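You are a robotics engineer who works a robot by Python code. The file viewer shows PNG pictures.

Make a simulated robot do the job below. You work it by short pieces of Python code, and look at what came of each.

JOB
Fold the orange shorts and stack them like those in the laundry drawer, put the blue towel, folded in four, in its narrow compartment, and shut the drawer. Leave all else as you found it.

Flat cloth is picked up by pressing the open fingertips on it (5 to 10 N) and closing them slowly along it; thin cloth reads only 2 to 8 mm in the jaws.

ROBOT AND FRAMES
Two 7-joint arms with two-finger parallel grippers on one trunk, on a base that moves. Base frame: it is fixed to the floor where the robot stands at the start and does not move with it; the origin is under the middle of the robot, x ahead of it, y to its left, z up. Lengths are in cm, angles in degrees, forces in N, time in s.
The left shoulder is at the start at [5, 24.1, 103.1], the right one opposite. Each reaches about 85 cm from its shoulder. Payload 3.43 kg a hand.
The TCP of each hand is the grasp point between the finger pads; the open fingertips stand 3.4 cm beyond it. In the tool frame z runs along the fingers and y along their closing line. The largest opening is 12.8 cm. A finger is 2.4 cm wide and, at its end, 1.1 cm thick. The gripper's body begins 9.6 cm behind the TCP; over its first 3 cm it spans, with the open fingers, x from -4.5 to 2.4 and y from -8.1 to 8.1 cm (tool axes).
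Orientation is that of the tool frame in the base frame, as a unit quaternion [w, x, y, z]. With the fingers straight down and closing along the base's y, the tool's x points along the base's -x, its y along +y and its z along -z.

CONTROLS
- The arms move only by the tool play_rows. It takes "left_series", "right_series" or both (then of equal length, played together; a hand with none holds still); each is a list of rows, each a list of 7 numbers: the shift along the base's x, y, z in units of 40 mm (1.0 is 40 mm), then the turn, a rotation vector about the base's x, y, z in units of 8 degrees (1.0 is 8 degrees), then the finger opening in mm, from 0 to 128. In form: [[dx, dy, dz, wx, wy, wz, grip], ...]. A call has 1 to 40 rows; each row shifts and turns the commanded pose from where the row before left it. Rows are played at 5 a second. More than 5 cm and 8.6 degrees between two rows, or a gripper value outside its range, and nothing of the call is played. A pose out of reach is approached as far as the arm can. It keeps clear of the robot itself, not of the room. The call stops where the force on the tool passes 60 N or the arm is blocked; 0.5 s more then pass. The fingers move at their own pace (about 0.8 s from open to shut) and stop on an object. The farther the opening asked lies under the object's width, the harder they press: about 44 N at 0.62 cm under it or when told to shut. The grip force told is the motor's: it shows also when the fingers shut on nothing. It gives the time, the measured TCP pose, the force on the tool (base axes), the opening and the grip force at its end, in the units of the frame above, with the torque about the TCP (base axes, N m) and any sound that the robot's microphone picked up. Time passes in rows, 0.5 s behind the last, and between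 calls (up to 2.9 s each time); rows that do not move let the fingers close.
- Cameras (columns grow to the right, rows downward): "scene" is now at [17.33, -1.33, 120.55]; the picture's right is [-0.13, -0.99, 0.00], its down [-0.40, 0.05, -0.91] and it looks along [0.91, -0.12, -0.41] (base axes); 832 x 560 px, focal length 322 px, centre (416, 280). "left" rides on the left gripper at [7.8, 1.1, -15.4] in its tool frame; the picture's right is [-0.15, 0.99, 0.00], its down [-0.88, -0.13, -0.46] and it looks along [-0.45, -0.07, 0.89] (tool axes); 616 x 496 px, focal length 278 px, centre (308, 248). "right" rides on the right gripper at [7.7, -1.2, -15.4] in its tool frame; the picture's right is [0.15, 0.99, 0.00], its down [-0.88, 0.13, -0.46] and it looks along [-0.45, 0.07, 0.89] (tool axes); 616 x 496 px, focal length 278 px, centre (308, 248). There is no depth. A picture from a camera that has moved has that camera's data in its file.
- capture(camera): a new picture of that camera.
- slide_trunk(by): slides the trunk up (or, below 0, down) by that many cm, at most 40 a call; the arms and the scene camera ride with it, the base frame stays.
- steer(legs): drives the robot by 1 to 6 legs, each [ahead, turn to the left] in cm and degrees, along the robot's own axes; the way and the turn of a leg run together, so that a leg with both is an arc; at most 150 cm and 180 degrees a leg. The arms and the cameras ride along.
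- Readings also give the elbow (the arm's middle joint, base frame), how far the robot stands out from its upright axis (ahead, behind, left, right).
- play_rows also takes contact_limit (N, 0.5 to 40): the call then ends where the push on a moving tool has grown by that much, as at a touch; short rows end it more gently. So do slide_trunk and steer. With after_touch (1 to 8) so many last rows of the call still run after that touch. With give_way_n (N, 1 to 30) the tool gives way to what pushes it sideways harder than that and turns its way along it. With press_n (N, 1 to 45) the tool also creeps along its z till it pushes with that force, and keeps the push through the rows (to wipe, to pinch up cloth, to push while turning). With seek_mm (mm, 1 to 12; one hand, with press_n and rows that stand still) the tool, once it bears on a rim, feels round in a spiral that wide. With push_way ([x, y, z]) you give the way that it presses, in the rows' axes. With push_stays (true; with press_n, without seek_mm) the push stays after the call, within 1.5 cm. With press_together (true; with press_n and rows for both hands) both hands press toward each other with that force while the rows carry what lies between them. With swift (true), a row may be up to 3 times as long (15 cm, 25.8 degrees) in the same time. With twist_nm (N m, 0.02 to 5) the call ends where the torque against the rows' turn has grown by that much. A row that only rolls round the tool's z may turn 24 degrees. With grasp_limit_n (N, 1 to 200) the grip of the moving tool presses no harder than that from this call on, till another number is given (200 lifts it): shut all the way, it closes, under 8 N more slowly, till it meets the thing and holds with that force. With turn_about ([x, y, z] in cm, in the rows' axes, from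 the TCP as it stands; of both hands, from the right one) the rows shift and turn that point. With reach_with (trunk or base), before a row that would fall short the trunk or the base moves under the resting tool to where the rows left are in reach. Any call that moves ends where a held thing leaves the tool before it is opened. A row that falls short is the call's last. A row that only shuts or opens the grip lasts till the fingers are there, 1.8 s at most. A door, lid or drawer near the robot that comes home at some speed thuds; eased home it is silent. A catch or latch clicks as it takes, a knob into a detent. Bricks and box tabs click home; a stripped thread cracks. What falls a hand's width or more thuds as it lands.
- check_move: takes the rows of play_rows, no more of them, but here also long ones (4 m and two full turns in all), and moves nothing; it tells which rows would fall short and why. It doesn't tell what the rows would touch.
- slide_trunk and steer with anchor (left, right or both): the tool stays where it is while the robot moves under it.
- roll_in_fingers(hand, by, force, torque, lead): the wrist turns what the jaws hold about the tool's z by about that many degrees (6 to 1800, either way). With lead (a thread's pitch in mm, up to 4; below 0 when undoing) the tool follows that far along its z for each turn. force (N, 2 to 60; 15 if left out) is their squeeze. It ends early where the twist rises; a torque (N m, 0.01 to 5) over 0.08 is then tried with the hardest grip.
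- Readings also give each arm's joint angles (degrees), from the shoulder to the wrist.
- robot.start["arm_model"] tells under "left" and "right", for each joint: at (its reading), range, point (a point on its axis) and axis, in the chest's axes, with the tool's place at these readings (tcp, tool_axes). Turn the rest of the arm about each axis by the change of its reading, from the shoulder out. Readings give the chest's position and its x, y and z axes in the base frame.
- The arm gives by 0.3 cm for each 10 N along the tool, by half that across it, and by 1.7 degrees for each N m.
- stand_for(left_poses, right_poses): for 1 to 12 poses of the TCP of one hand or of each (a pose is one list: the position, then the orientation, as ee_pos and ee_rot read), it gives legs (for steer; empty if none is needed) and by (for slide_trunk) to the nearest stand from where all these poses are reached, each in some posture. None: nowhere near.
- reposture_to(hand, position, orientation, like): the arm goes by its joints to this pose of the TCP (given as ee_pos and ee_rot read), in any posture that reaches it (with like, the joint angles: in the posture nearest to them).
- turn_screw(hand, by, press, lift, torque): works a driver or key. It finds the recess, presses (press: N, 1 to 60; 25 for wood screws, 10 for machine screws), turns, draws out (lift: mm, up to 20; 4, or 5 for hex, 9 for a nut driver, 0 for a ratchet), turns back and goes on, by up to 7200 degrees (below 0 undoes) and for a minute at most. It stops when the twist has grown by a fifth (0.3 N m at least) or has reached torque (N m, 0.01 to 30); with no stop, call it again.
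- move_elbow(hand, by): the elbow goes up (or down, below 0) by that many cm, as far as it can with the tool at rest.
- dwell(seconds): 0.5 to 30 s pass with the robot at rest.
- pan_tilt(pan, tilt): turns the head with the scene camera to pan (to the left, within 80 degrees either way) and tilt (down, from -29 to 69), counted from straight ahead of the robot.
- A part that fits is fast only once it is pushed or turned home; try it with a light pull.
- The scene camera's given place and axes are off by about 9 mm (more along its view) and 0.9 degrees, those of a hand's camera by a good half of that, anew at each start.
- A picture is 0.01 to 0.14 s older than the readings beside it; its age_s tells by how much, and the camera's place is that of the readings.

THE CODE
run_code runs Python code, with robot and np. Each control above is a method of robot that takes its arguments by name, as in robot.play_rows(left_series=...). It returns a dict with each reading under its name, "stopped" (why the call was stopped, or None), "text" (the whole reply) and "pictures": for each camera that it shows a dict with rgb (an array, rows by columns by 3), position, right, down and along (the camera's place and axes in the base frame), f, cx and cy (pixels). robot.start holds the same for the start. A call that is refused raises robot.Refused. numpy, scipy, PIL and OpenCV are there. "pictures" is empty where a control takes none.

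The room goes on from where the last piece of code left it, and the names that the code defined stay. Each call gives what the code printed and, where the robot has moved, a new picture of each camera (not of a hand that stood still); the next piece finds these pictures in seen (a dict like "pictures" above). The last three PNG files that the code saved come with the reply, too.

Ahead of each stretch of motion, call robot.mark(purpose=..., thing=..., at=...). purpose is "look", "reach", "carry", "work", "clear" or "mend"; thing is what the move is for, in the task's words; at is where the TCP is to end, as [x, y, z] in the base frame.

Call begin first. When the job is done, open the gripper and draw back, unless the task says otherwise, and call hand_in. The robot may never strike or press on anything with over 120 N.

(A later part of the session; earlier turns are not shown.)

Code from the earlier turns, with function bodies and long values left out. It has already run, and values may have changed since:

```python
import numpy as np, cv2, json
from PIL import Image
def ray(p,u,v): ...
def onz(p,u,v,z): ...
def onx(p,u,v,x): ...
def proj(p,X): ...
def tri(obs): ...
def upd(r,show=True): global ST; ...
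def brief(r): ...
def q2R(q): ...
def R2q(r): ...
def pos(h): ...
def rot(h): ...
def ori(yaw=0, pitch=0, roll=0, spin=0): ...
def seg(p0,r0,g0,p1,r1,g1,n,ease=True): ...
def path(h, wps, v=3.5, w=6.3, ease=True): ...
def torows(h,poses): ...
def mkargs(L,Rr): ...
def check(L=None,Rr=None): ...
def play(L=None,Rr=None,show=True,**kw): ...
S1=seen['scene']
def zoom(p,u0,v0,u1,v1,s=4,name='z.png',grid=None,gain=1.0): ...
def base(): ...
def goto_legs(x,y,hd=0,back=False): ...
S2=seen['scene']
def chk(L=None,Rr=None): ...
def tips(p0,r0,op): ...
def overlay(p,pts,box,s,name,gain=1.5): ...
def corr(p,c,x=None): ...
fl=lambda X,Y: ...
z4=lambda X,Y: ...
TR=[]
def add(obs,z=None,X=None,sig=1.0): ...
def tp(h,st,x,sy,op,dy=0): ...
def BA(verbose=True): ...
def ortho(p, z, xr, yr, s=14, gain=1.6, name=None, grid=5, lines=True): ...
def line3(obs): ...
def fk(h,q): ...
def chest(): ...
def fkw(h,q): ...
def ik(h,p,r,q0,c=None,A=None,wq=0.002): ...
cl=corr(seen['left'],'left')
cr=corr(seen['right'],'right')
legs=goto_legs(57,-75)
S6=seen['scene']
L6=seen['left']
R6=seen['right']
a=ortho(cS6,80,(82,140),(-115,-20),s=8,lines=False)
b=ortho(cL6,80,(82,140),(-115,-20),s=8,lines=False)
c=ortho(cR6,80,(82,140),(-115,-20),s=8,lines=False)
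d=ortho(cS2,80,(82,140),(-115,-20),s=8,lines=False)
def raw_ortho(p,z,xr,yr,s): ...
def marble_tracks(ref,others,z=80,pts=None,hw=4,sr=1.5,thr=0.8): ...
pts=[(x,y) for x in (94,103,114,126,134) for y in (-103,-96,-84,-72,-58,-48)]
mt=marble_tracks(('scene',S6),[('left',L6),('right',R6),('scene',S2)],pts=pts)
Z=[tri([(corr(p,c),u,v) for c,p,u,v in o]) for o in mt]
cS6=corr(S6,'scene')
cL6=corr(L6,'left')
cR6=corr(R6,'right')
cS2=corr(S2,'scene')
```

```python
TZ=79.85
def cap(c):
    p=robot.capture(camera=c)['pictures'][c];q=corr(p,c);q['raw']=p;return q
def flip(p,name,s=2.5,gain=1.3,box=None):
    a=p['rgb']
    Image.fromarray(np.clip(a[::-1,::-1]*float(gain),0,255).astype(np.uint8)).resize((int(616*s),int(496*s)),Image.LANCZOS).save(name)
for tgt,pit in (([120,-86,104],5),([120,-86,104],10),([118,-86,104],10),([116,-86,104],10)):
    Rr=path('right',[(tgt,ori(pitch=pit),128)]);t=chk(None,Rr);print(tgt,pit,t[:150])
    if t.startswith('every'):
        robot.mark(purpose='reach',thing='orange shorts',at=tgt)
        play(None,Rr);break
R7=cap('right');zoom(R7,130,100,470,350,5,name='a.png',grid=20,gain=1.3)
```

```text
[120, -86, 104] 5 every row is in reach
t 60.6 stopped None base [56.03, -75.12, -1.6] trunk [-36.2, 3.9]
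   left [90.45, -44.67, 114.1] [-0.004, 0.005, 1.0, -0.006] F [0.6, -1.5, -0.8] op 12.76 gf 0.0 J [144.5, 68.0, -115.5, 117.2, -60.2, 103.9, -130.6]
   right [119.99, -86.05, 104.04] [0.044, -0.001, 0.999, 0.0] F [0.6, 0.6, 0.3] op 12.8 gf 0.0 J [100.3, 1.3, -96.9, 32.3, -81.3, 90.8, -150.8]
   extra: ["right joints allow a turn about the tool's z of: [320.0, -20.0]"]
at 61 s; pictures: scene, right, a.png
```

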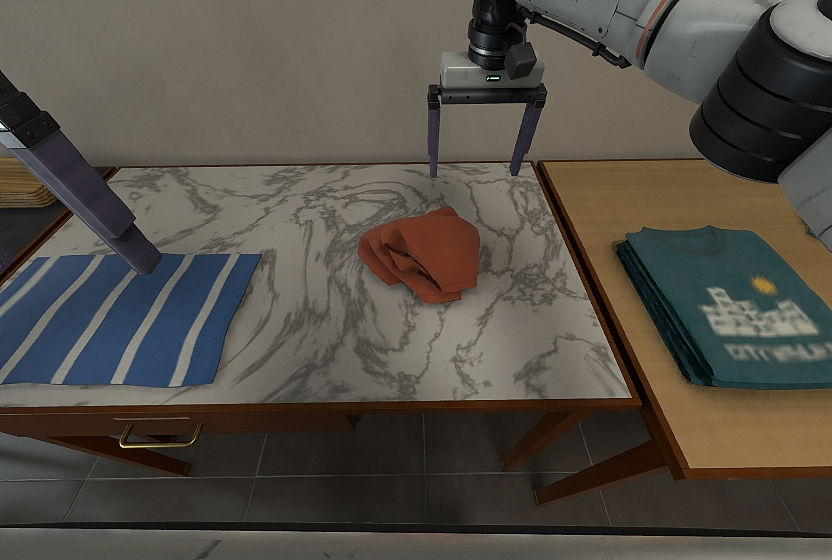

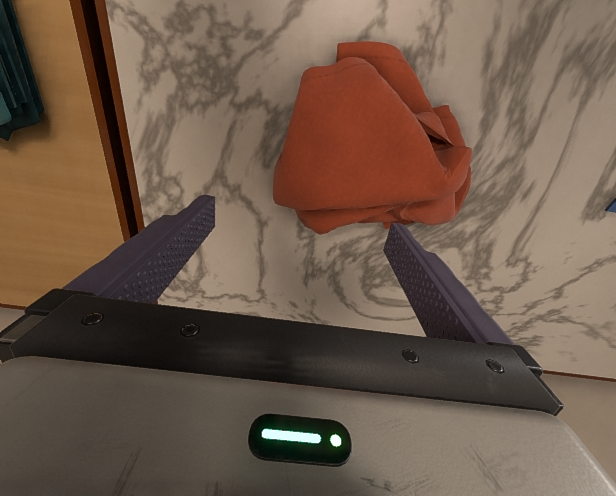

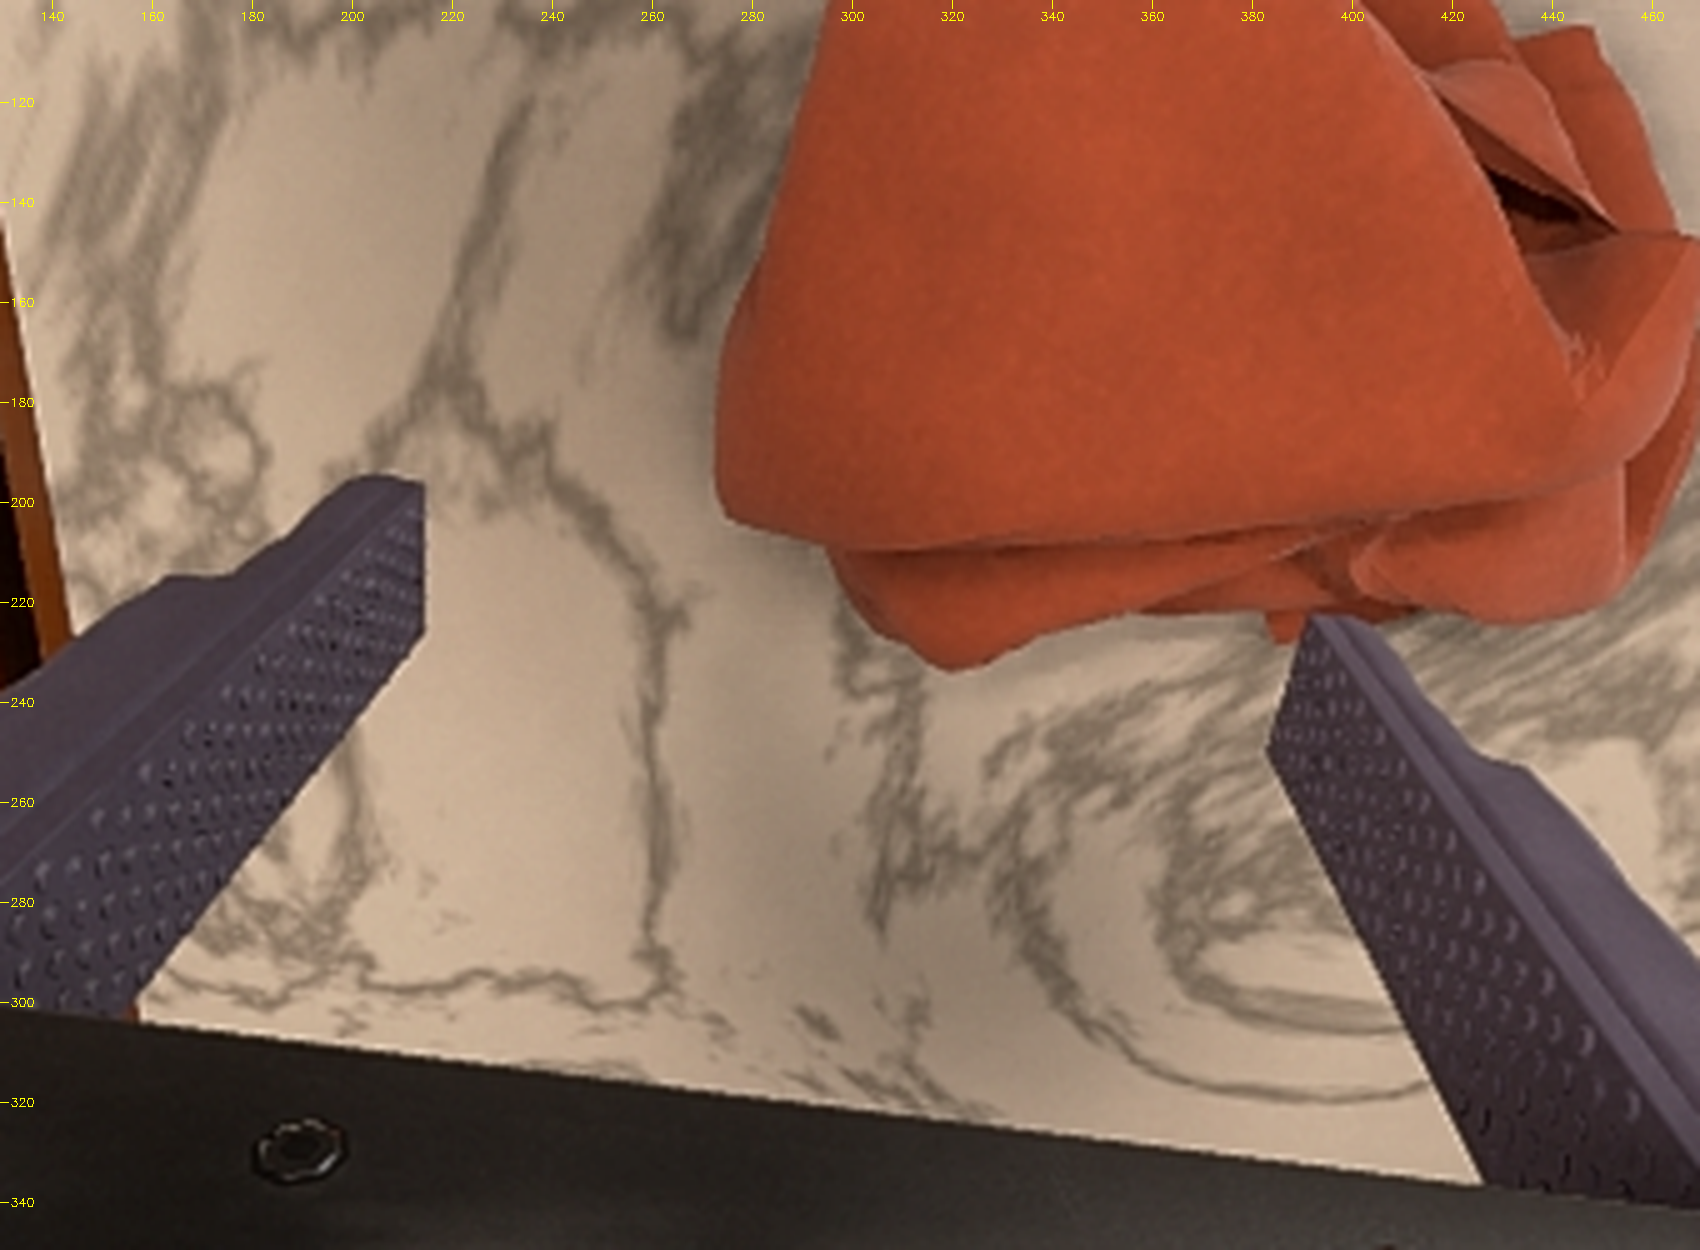

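```python
def enh(p,box,s,name,rot180=False,clip=3.0):
    u0,v0,u1,v1=box;a=p['rgb'][v0:v1,u0:u1]
    a=np.array(Image.fromarray(a).resize(((u1-u0)*s,(v1-v0)*s),Image.BICUBIC))
    lab=cv2.cvtColor(a,cv2.COLOR_RGB2LAB);lab[...,0]=cv2.createCLAHE(clip,(4,4)).apply(lab[...,0]);a=cv2.cvtColor(lab,cv2.COLOR_LAB2RGB)
    if rot180: a=a[::-1,::-1]
    a=np.ascontiguousarray(a);H_,W_=a.shape[:2];g=10 if s>=6 else 20
    for u in range((u0//g+1)*g,u1,g):
        x=int((u-u0+.5)*s);x=W_-1-x if rot180 else x
        cv2.line(a,(x,0),(x,8),(0,0,255),1);cv2.putText(a,str(u),(x-12,20),0,0.4,(0,0,255),1)
    for v in range((v0//g+1)*g,v1,g):
        y=int((v-v0+.5)*s);y=H_-1-y if rot180 else y
        cv2.line(a,(0,y),(8,y),(0,0,255),1);cv2.putText(a,str(v),(10,y+4),0,0.4,(0,0,255),1)
    Image.fromarray(a).save(name)
enh(R7,(260,30,490,245),6,'a.png',True)
enh(S1,(535,225,645,285),12,'b.png')
```

```text
at 61 s; pictures: a.png, b.png
```

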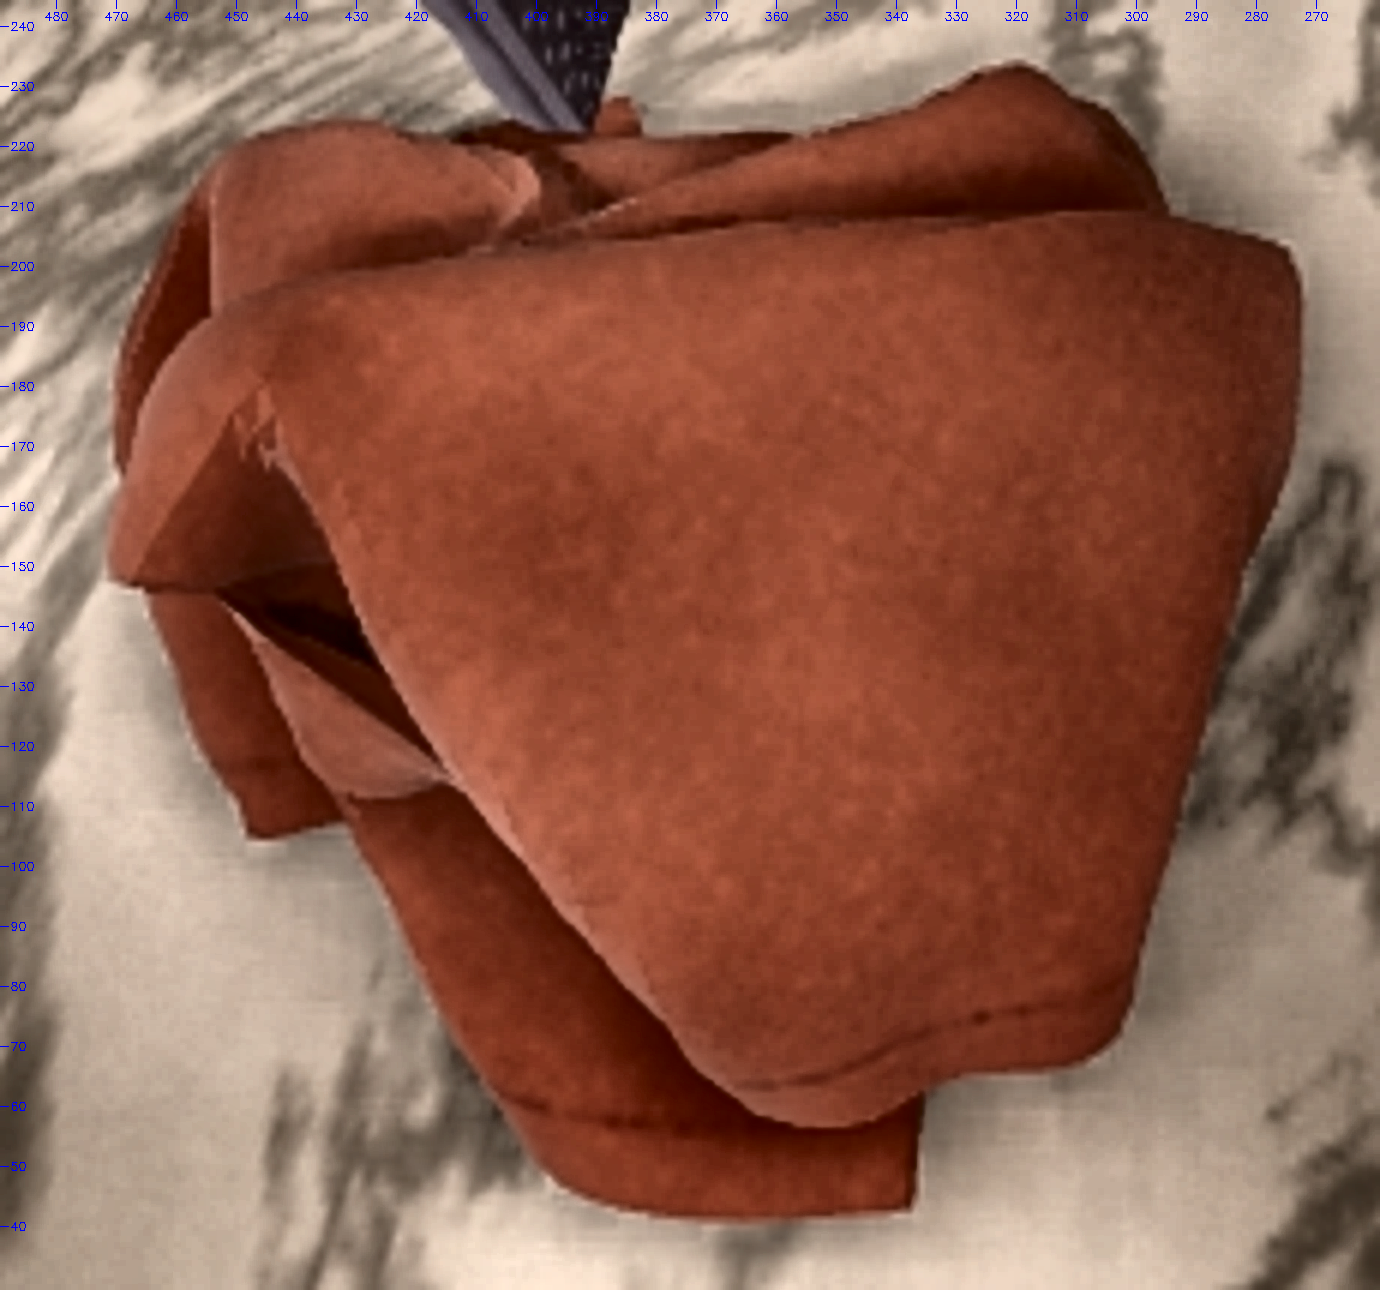

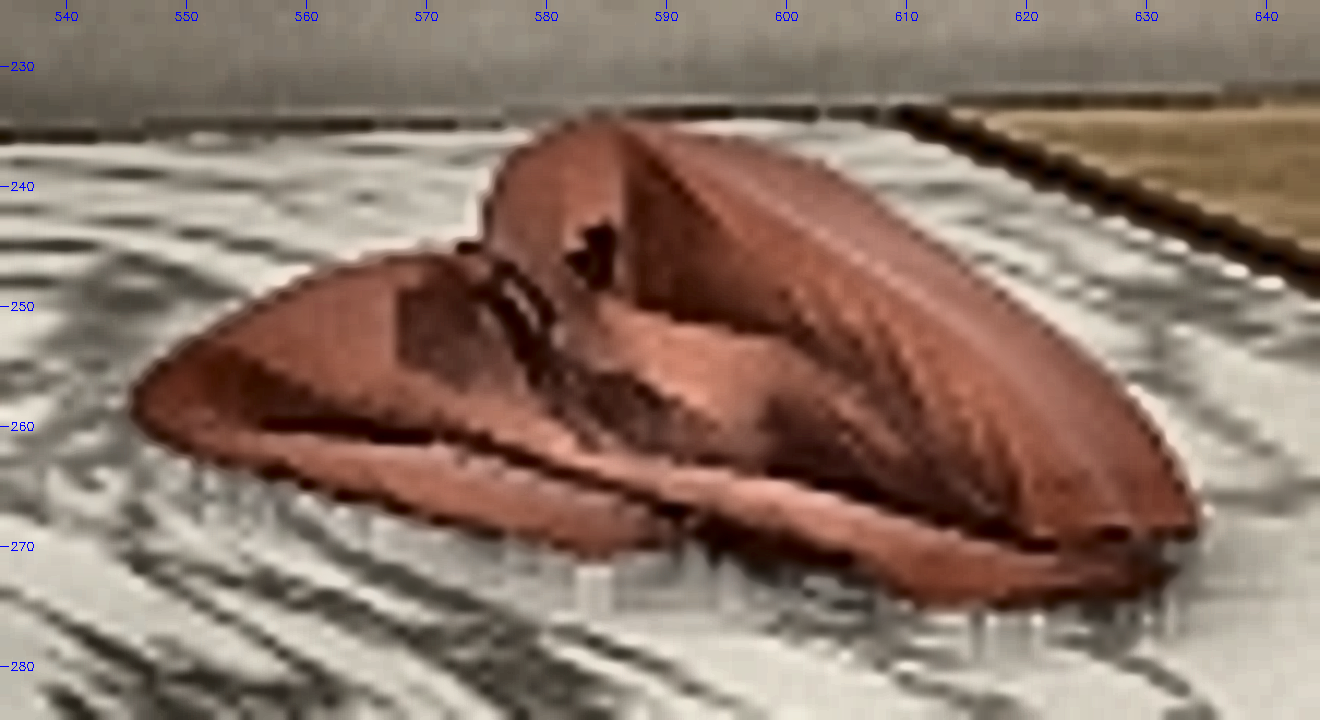

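```python
oC=ori(spin=-90)
Rr=path('right',[([111.5,-87.2,90],oC,60)]);t=chk(None,Rr);print(t)
if t.startswith('every'):
    robot.mark(purpose='reach',thing='orange shorts',at=[111.5,-87.2,83.3])
    play(None,Rr)
R8=cap('right');overlay(R8,tips([111.5,-87.2,83.3],oC,6),(150,60,470,330),4,'a.png',1.3)
```

```text
every row is in reach
t 64.1 stopped None base [56.03, -75.12, -1.6] trunk [-36.2, 3.9]
   left [90.45, -44.66, 114.1] [-0.004, 0.005, 1.0, -0.006] F [1.0, -1.0, -0.7] op 12.76 gf 0.0 J [144.6, 67.9, -115.4, 117.1, -60.1, 104.0, -130.6]
   right [111.44, -87.18, 90.06] [-0.001, 0.706, 0.708, 0.002] F [0.3, 0.8, -1.5] op 6.0 gf 0.0 J [92.9, 17.5, -105.8, 68.2, -81.7, 77.1, -42.0]
   extra: ["right joints allow a turn about the tool's z of: [220.0, -130.0]"]
at 64 s; pictures: scene, right, a.png
```

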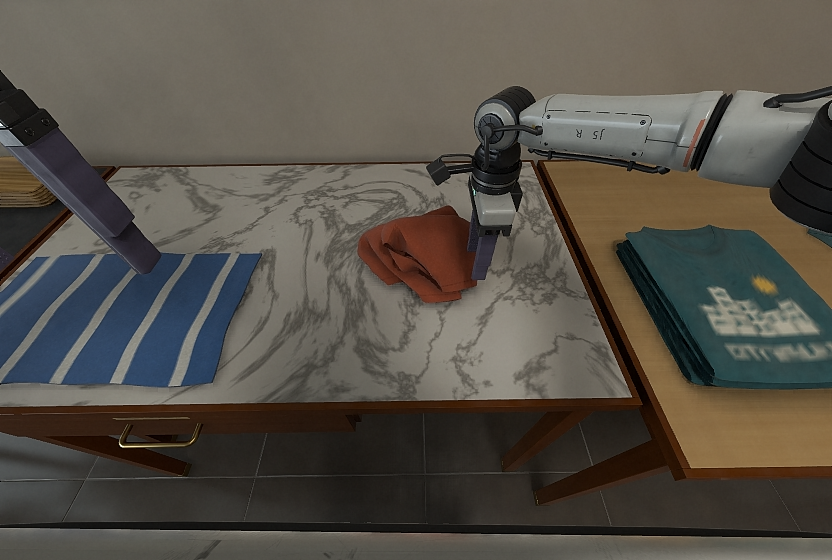

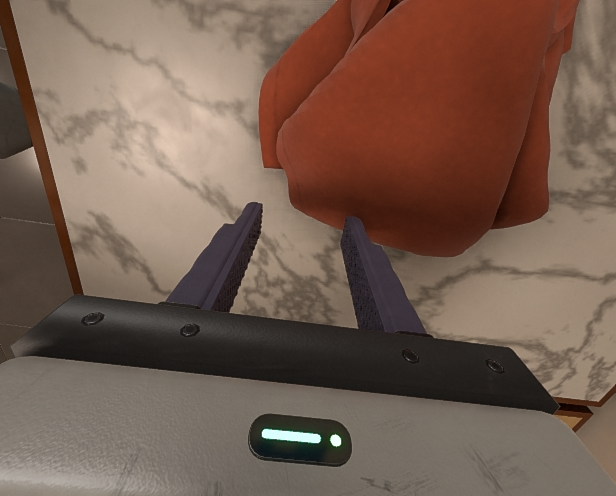

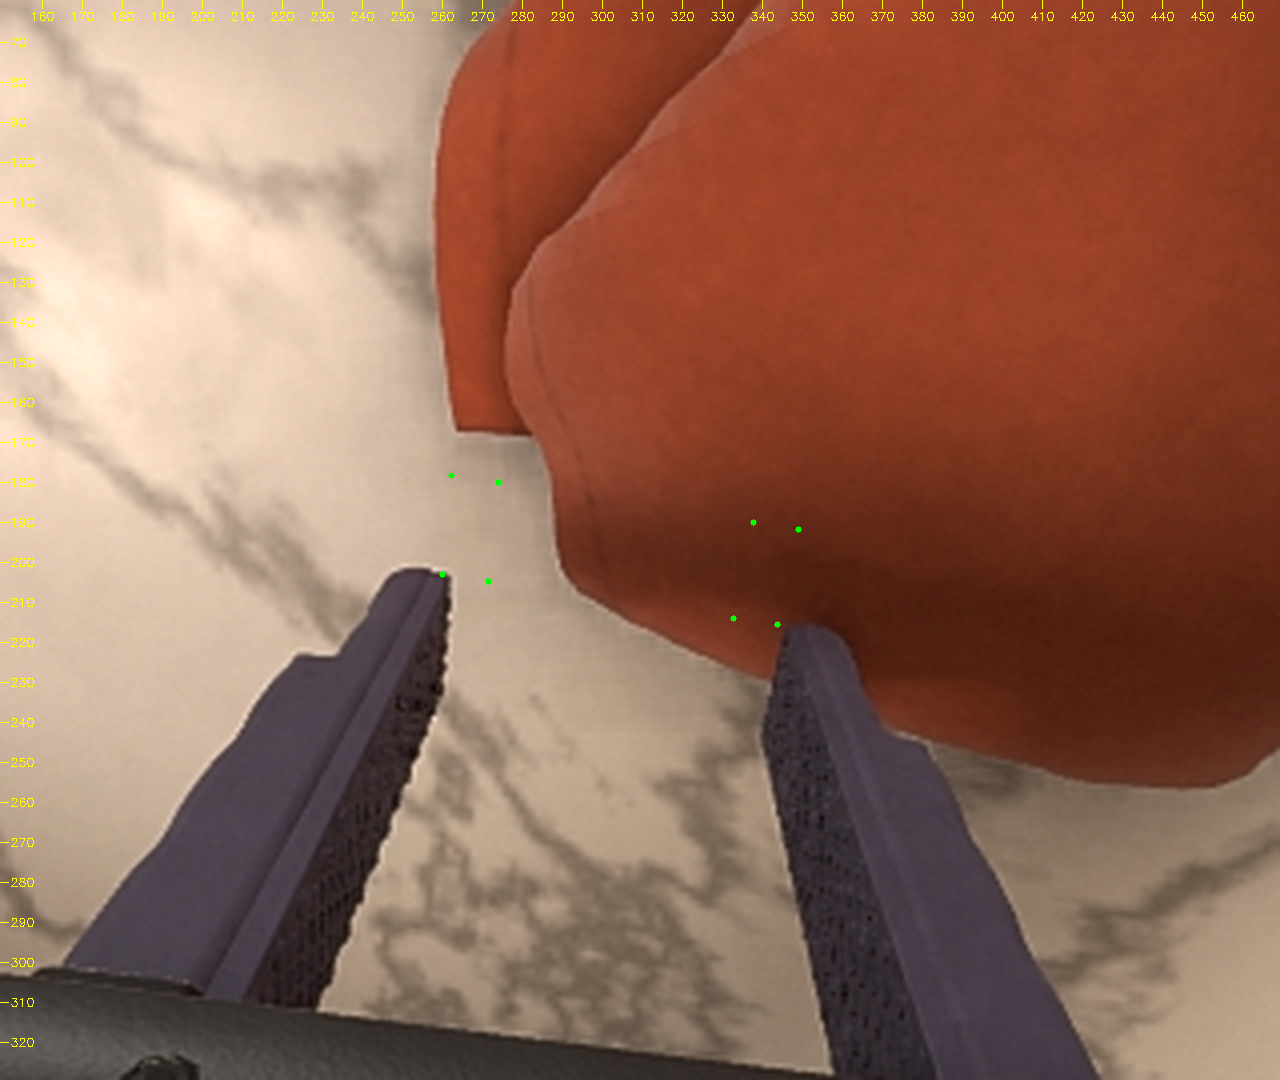

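```python
robot.mark(purpose='reach',thing='orange shorts',at=[111.7,-87.0,83.3])
r=play(None,path('right',[([111.7,-87.0,84.0],oC,60,4)]))
R9=cap('right')
def closing(h,g0,n=10,hold=3):
    return [(pos(h),rot(h),g0)]*hold+[(pos(h),rot(h),g0*(1-(i+1)/n)) for i in range(n)]+[(pos(h),rot(h),0)]*2
r=play(None,closing('right',60,8,4),press_n=7)
R10=cap('right')
zoom(R9,170,80,450,320,3,name='a.png',gain=1.3);zoom(R10,170,80,450,320,4,name='b.png',gain=1.3)
```

```text
t 65.3 stopped None base [56.02, -75.12, -1.6] trunk [-36.2, 3.9]
   left [90.38, -44.68, 114.14] [-0.004, 0.005, 1.0, -0.006] F [1.6, -1.6, -0.2] op 12.76 gf 0.2 J [144.6, 67.9, -115.4, 117.1, -60.1, 104.0, -130.6]
   right [111.73, -86.99, 84.25] [0.002, 0.709, 0.705, 0.001] F [-1.7, -1.5, 5.2] op 5.99 gf 0.1 J [86.9, 14.9, -107.5, 63.4, -84.6, 72.3, -42.9]
   extra: ["right joints allow a turn about the tool's z of: [220.0, -120.0]"]
t 73.7 stopped None base [56.03, -75.12, -1.6] trunk [-36.2, 3.9]
   left [90.4, -44.65, 114.12] [-0.004, 0.005, 1.0, -0.006] F [2.0, -1.8, 0.0] op 12.76 gf 0.0 J [144.6, 67.9, -115.4, 117.1, -60.1, 104.1, -130.6]
   right [111.84, -86.96, 83.91] [0.001, 0.708, 0.706, 0.004] F [1.8, 0.6, 7.1] op 0.7 gf 6.7 J [86.5, 15.0, -107.5, 63.2, -84.8, 71.7, -43.2]
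   extra: ["right joints allow a turn about the tool's z of: [220.0, -120.0]"]
at 74 s; pictures: scene, right, a.png, b.png
```

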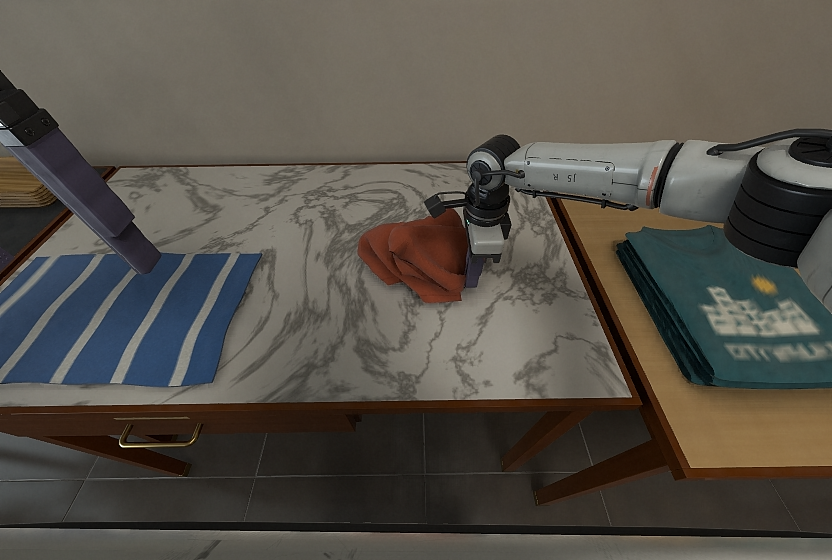

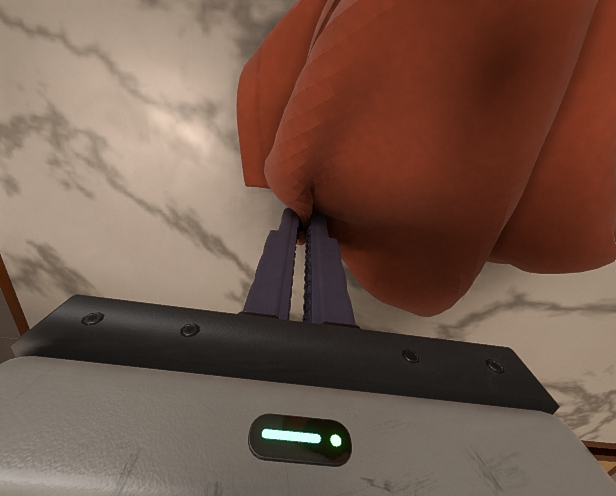

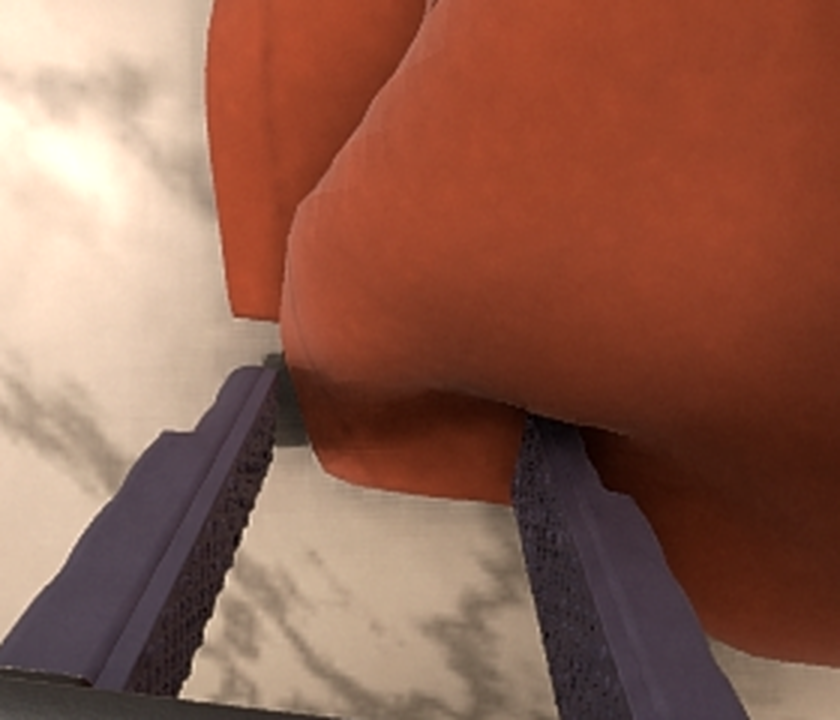

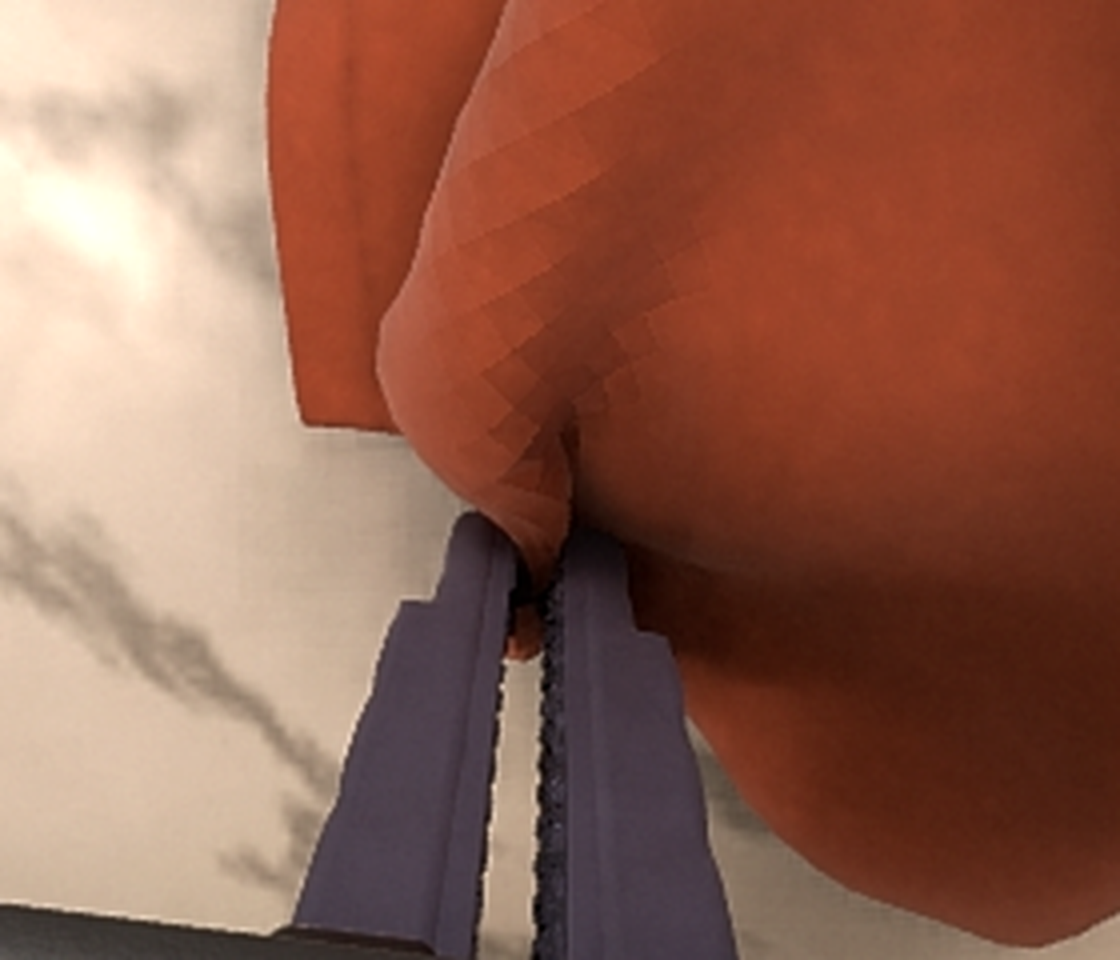

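```python
Rr=path('right',[(None,None,0,2),([112,-89,92],oC,0,4),([112,-100,110],oC,0,9)],ease=False);t=chk(None,Rr);print(t)
if t.startswith('every'):
    robot.mark(purpose='work',thing='orange shorts',at=[112,-100,110])
    play(None,Rr)
S7=cap('scene');zoom(S7,300,120,600,340,5,name='a.png',grid=20,gain=1.8)
```

```text
every row is in reach
t 77.2 stopped None base [56.02, -75.12, -1.6] trunk [-36.2, 3.9]
   left [90.46, -44.67, 114.09] [-0.004, 0.005, 1.0, -0.006] F [2.6, -1.4, -2.7] op 12.76 gf 0.1 J [144.5, 67.9, -115.5, 117.2, -60.2, 104.0, -130.6]
   right [111.84, -100.05, 109.58] [0.001, 0.708, 0.706, -0.006] F [0.5, 0.2, -2.3] op 0.37 gf 43.6 J [110.7, 30.6, -100.1, 65.4, -74.4, 98.6, -57.1]
   extra: ["right joints allow a turn about the tool's z of: [240.0, -110.0]"]
at 78 s; pictures: scene, right, a.png
```

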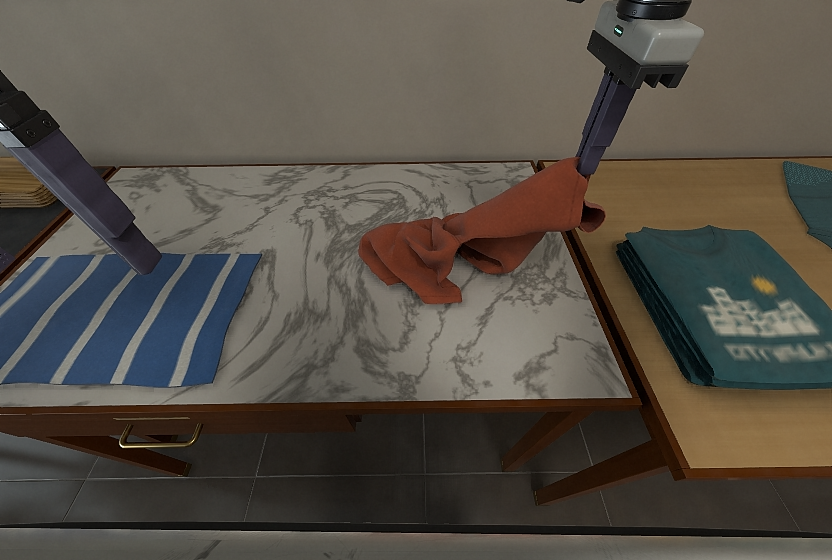

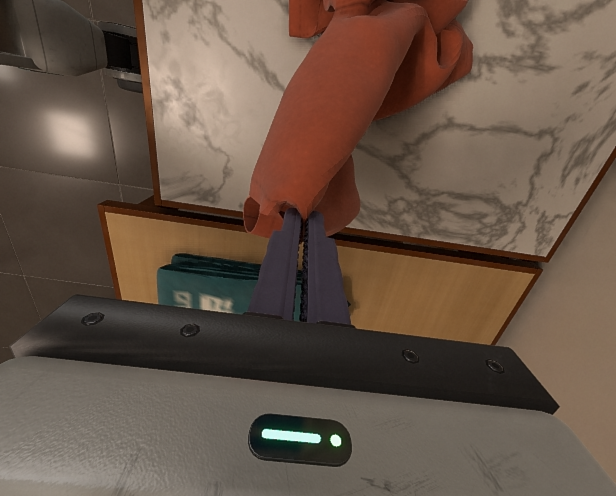

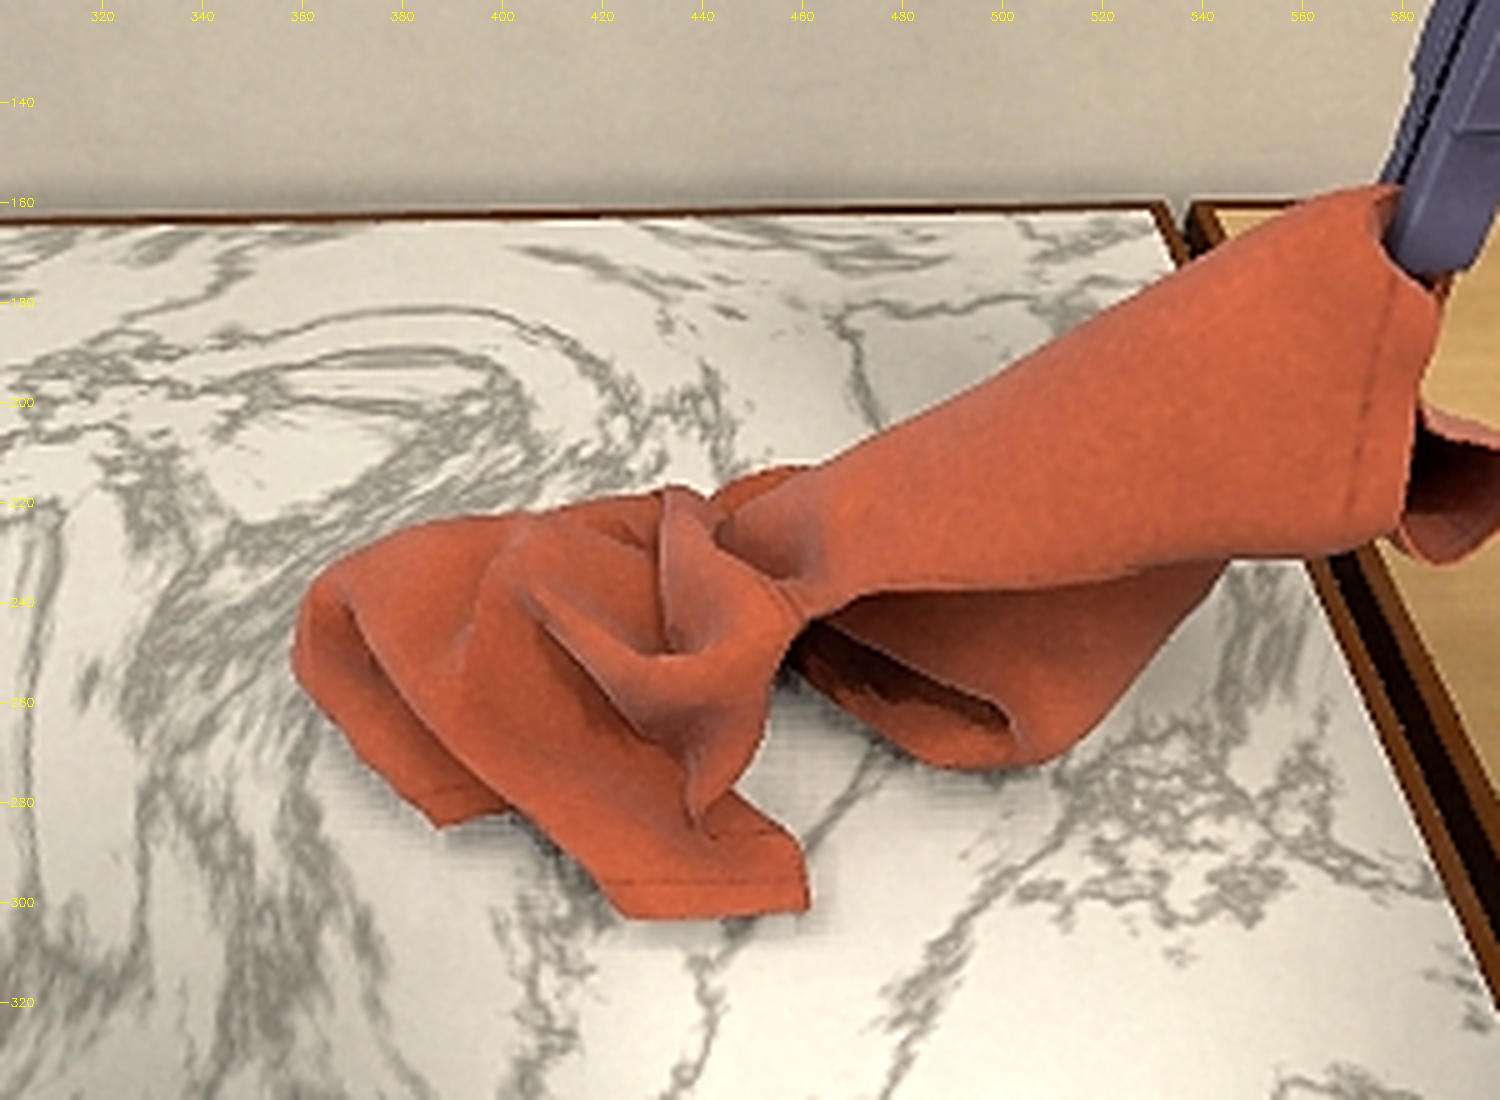

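```python
oA=ori(spin=127);gA=np.array([113.2,-70.3,84.0])
L=path('left',[(gA+[0,0,7],oA,60)],w=7);t=chk(L);print(len(L),t)
if t.startswith('every'):
    robot.mark(purpose='reach',thing='orange shorts',at=list(gA))
    play(L)
L8=cap('left');overlay(L8,tips(gA-[0,0,.5],oA,6),(130,20,500,330),4,'a.png',1.3)
```

```text
19 every row is in reach
t 82.4 stopped None base [56.03, -75.12, -1.6] trunk [-36.2, 3.9]
   left [113.1, -70.34, 90.99] [0.0, 0.896, -0.445, -0.001] F [-0.2, 0.4, 0.6] op 5.97 gf 0.1 J [102.9, 4.1, -126.7, 58.7, -58.4, 68.3, -7.3]
   right [111.86, -99.99, 109.66] [0.001, 0.708, 0.706, -0.006] F [0.2, -0.4, -1.3] op 0.37 gf 43.9 J [110.8, 30.5, -100.1, 65.1, -74.4, 98.7, -57.1]
   extra: ["left joints allow a turn about the tool's z of: [160.0, -180.0]"]
at 82 s; pictures: scene, left, a.png
```

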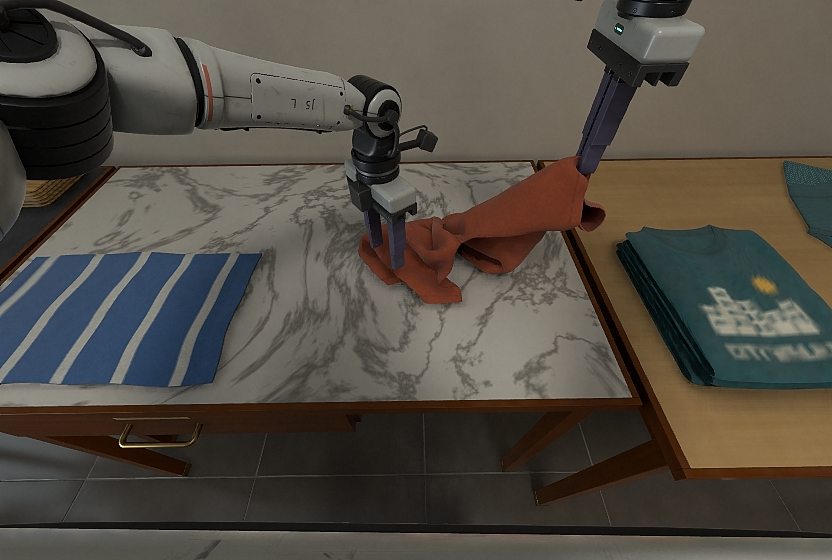

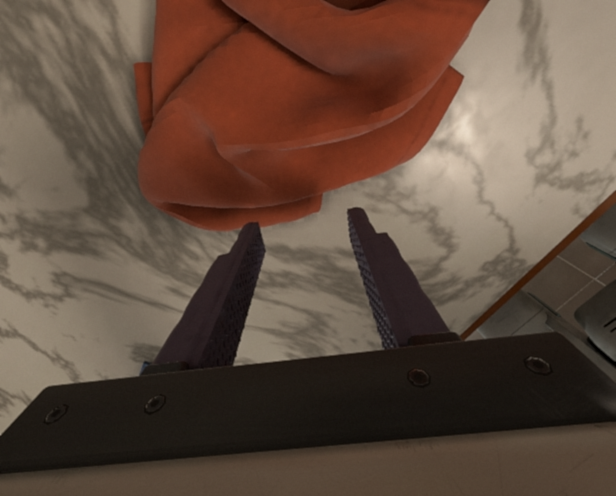

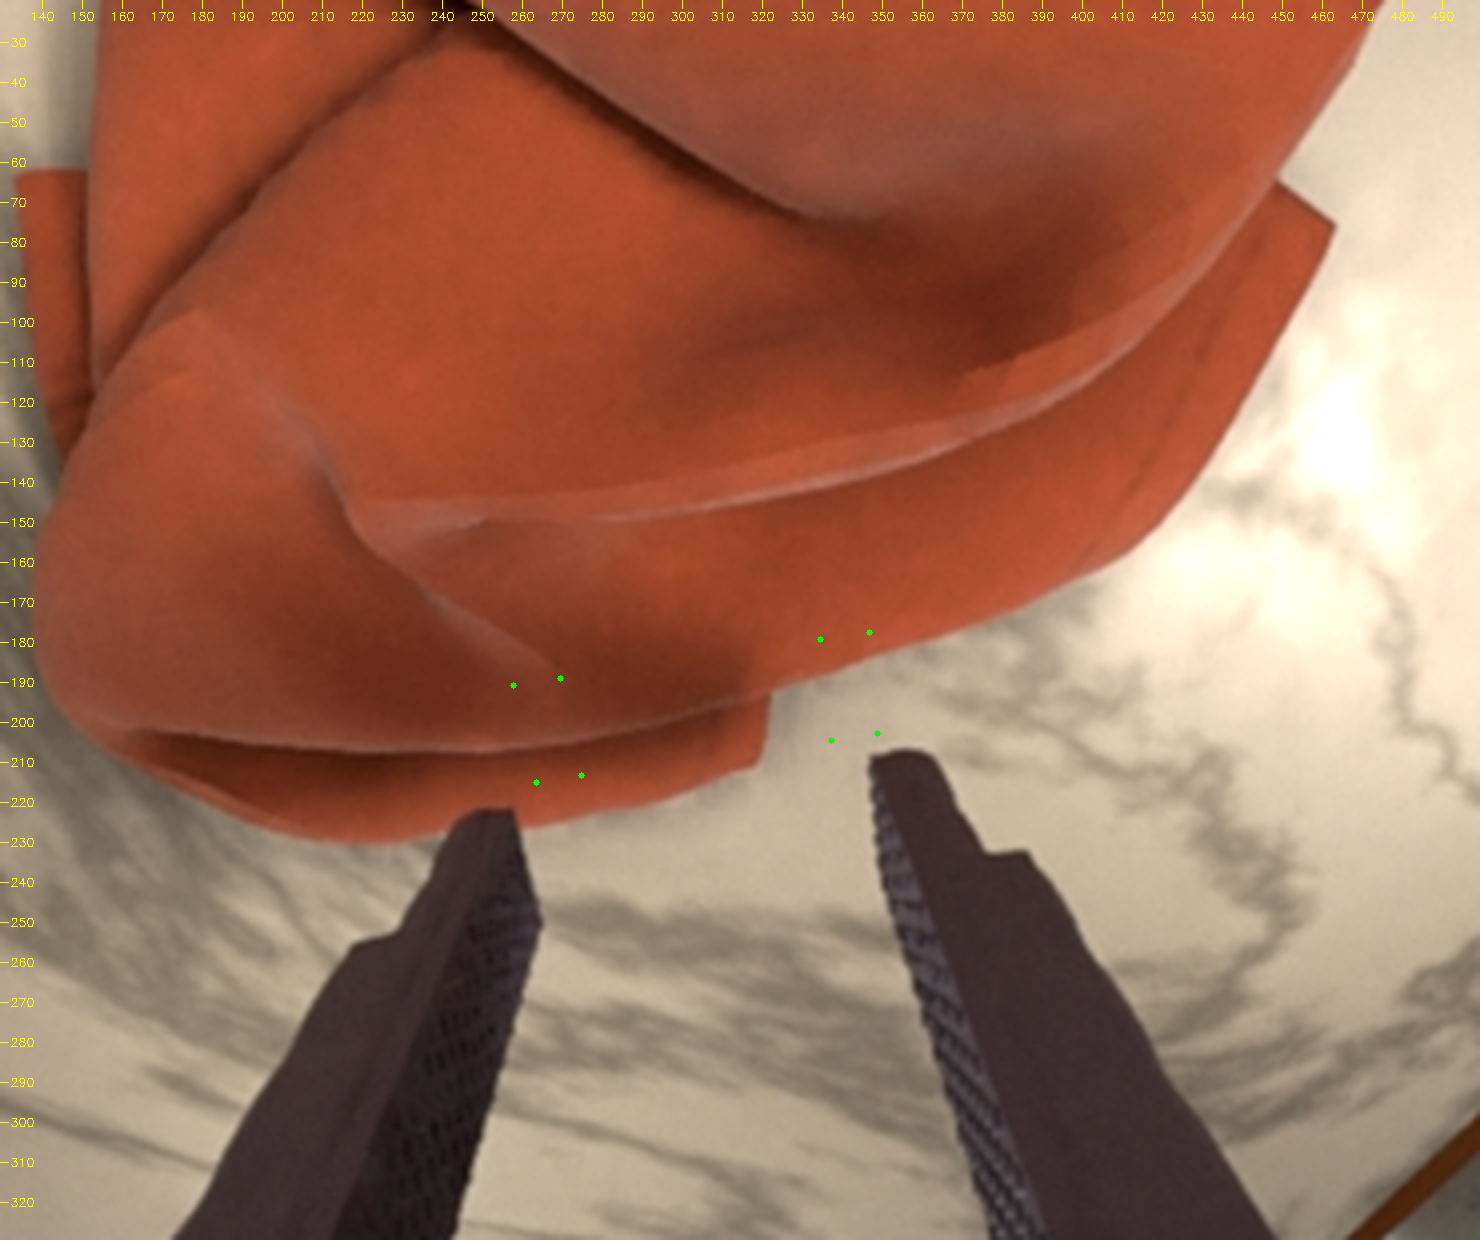

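```python
nA=np.array([0.6,-0.8,0])
r=play(path('left',[(gA-nA*1.2+[0,0,1.2],oA,60,3),(gA+[0,0,0.1],oA,60,2)],ease=False))
L9=cap('left')
def closing(h,g0,n=5,hold=3):
    return [(pos(h),rot(h),g0)]*hold+[(pos(h),rot(h),g0*(1-(i+1)/n)) for i in range(n)]+[(pos(h),rot(h),0)]*1
r=play(closing('left',60,5,4),press_n=7)
L10=cap('left')
zoom(L9,170,80,450,320,3,name='a.png',gain=1.3);zoom(L10,170,80,450,320,4,name='b.png',gain=1.3)
```

```text
t 83.8 stopped None base [56.03, -75.12, -1.6] trunk [-36.2, 3.9]
   left [113.23, -70.33, 84.08] [0.0, 0.895, -0.446, 0.0] F [-1.9, 0.4, 0.5] op 5.97 gf 0.2 J [93.4, 2.9, -125.6, 53.7, -64.4, 64.5, -7.7]
   right [111.86, -99.99, 109.63] [0.001, 0.708, 0.706, -0.006] F [0.5, 0.4, -0.4] op 0.37 gf 43.9 J [110.6, 30.5, -100.1, 65.3, -74.4, 98.6, -57.1]
   extra: ["left joints allow a turn about the tool's z of: [160.0, -180.0]"]
t 92.4 stopped None base [56.03, -75.12, -1.6] trunk [-36.2, 3.9]
   left [113.41, -70.24, 83.85] [-0.002, 0.895, -0.447, 0.003] F [2.2, 0.0, 6.9] op 0.3 gf 10.1 J [93.0, 2.9, -125.5, 53.4, -64.9, 64.1, -7.9]
   right [111.82, -99.99, 109.66] [0.001, 0.708, 0.706, -0.006] F [0.4, 0.0, -1.4] op 0.37 gf 43.9 J [110.6, 30.5, -100.1, 65.3, -74.4, 98.6, -57.1]
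   extra: ["left joints allow a turn about the tool's z of: [160.0, -180.0]"]
at 92 s; pictures: scene, left, a.png, b.png
```

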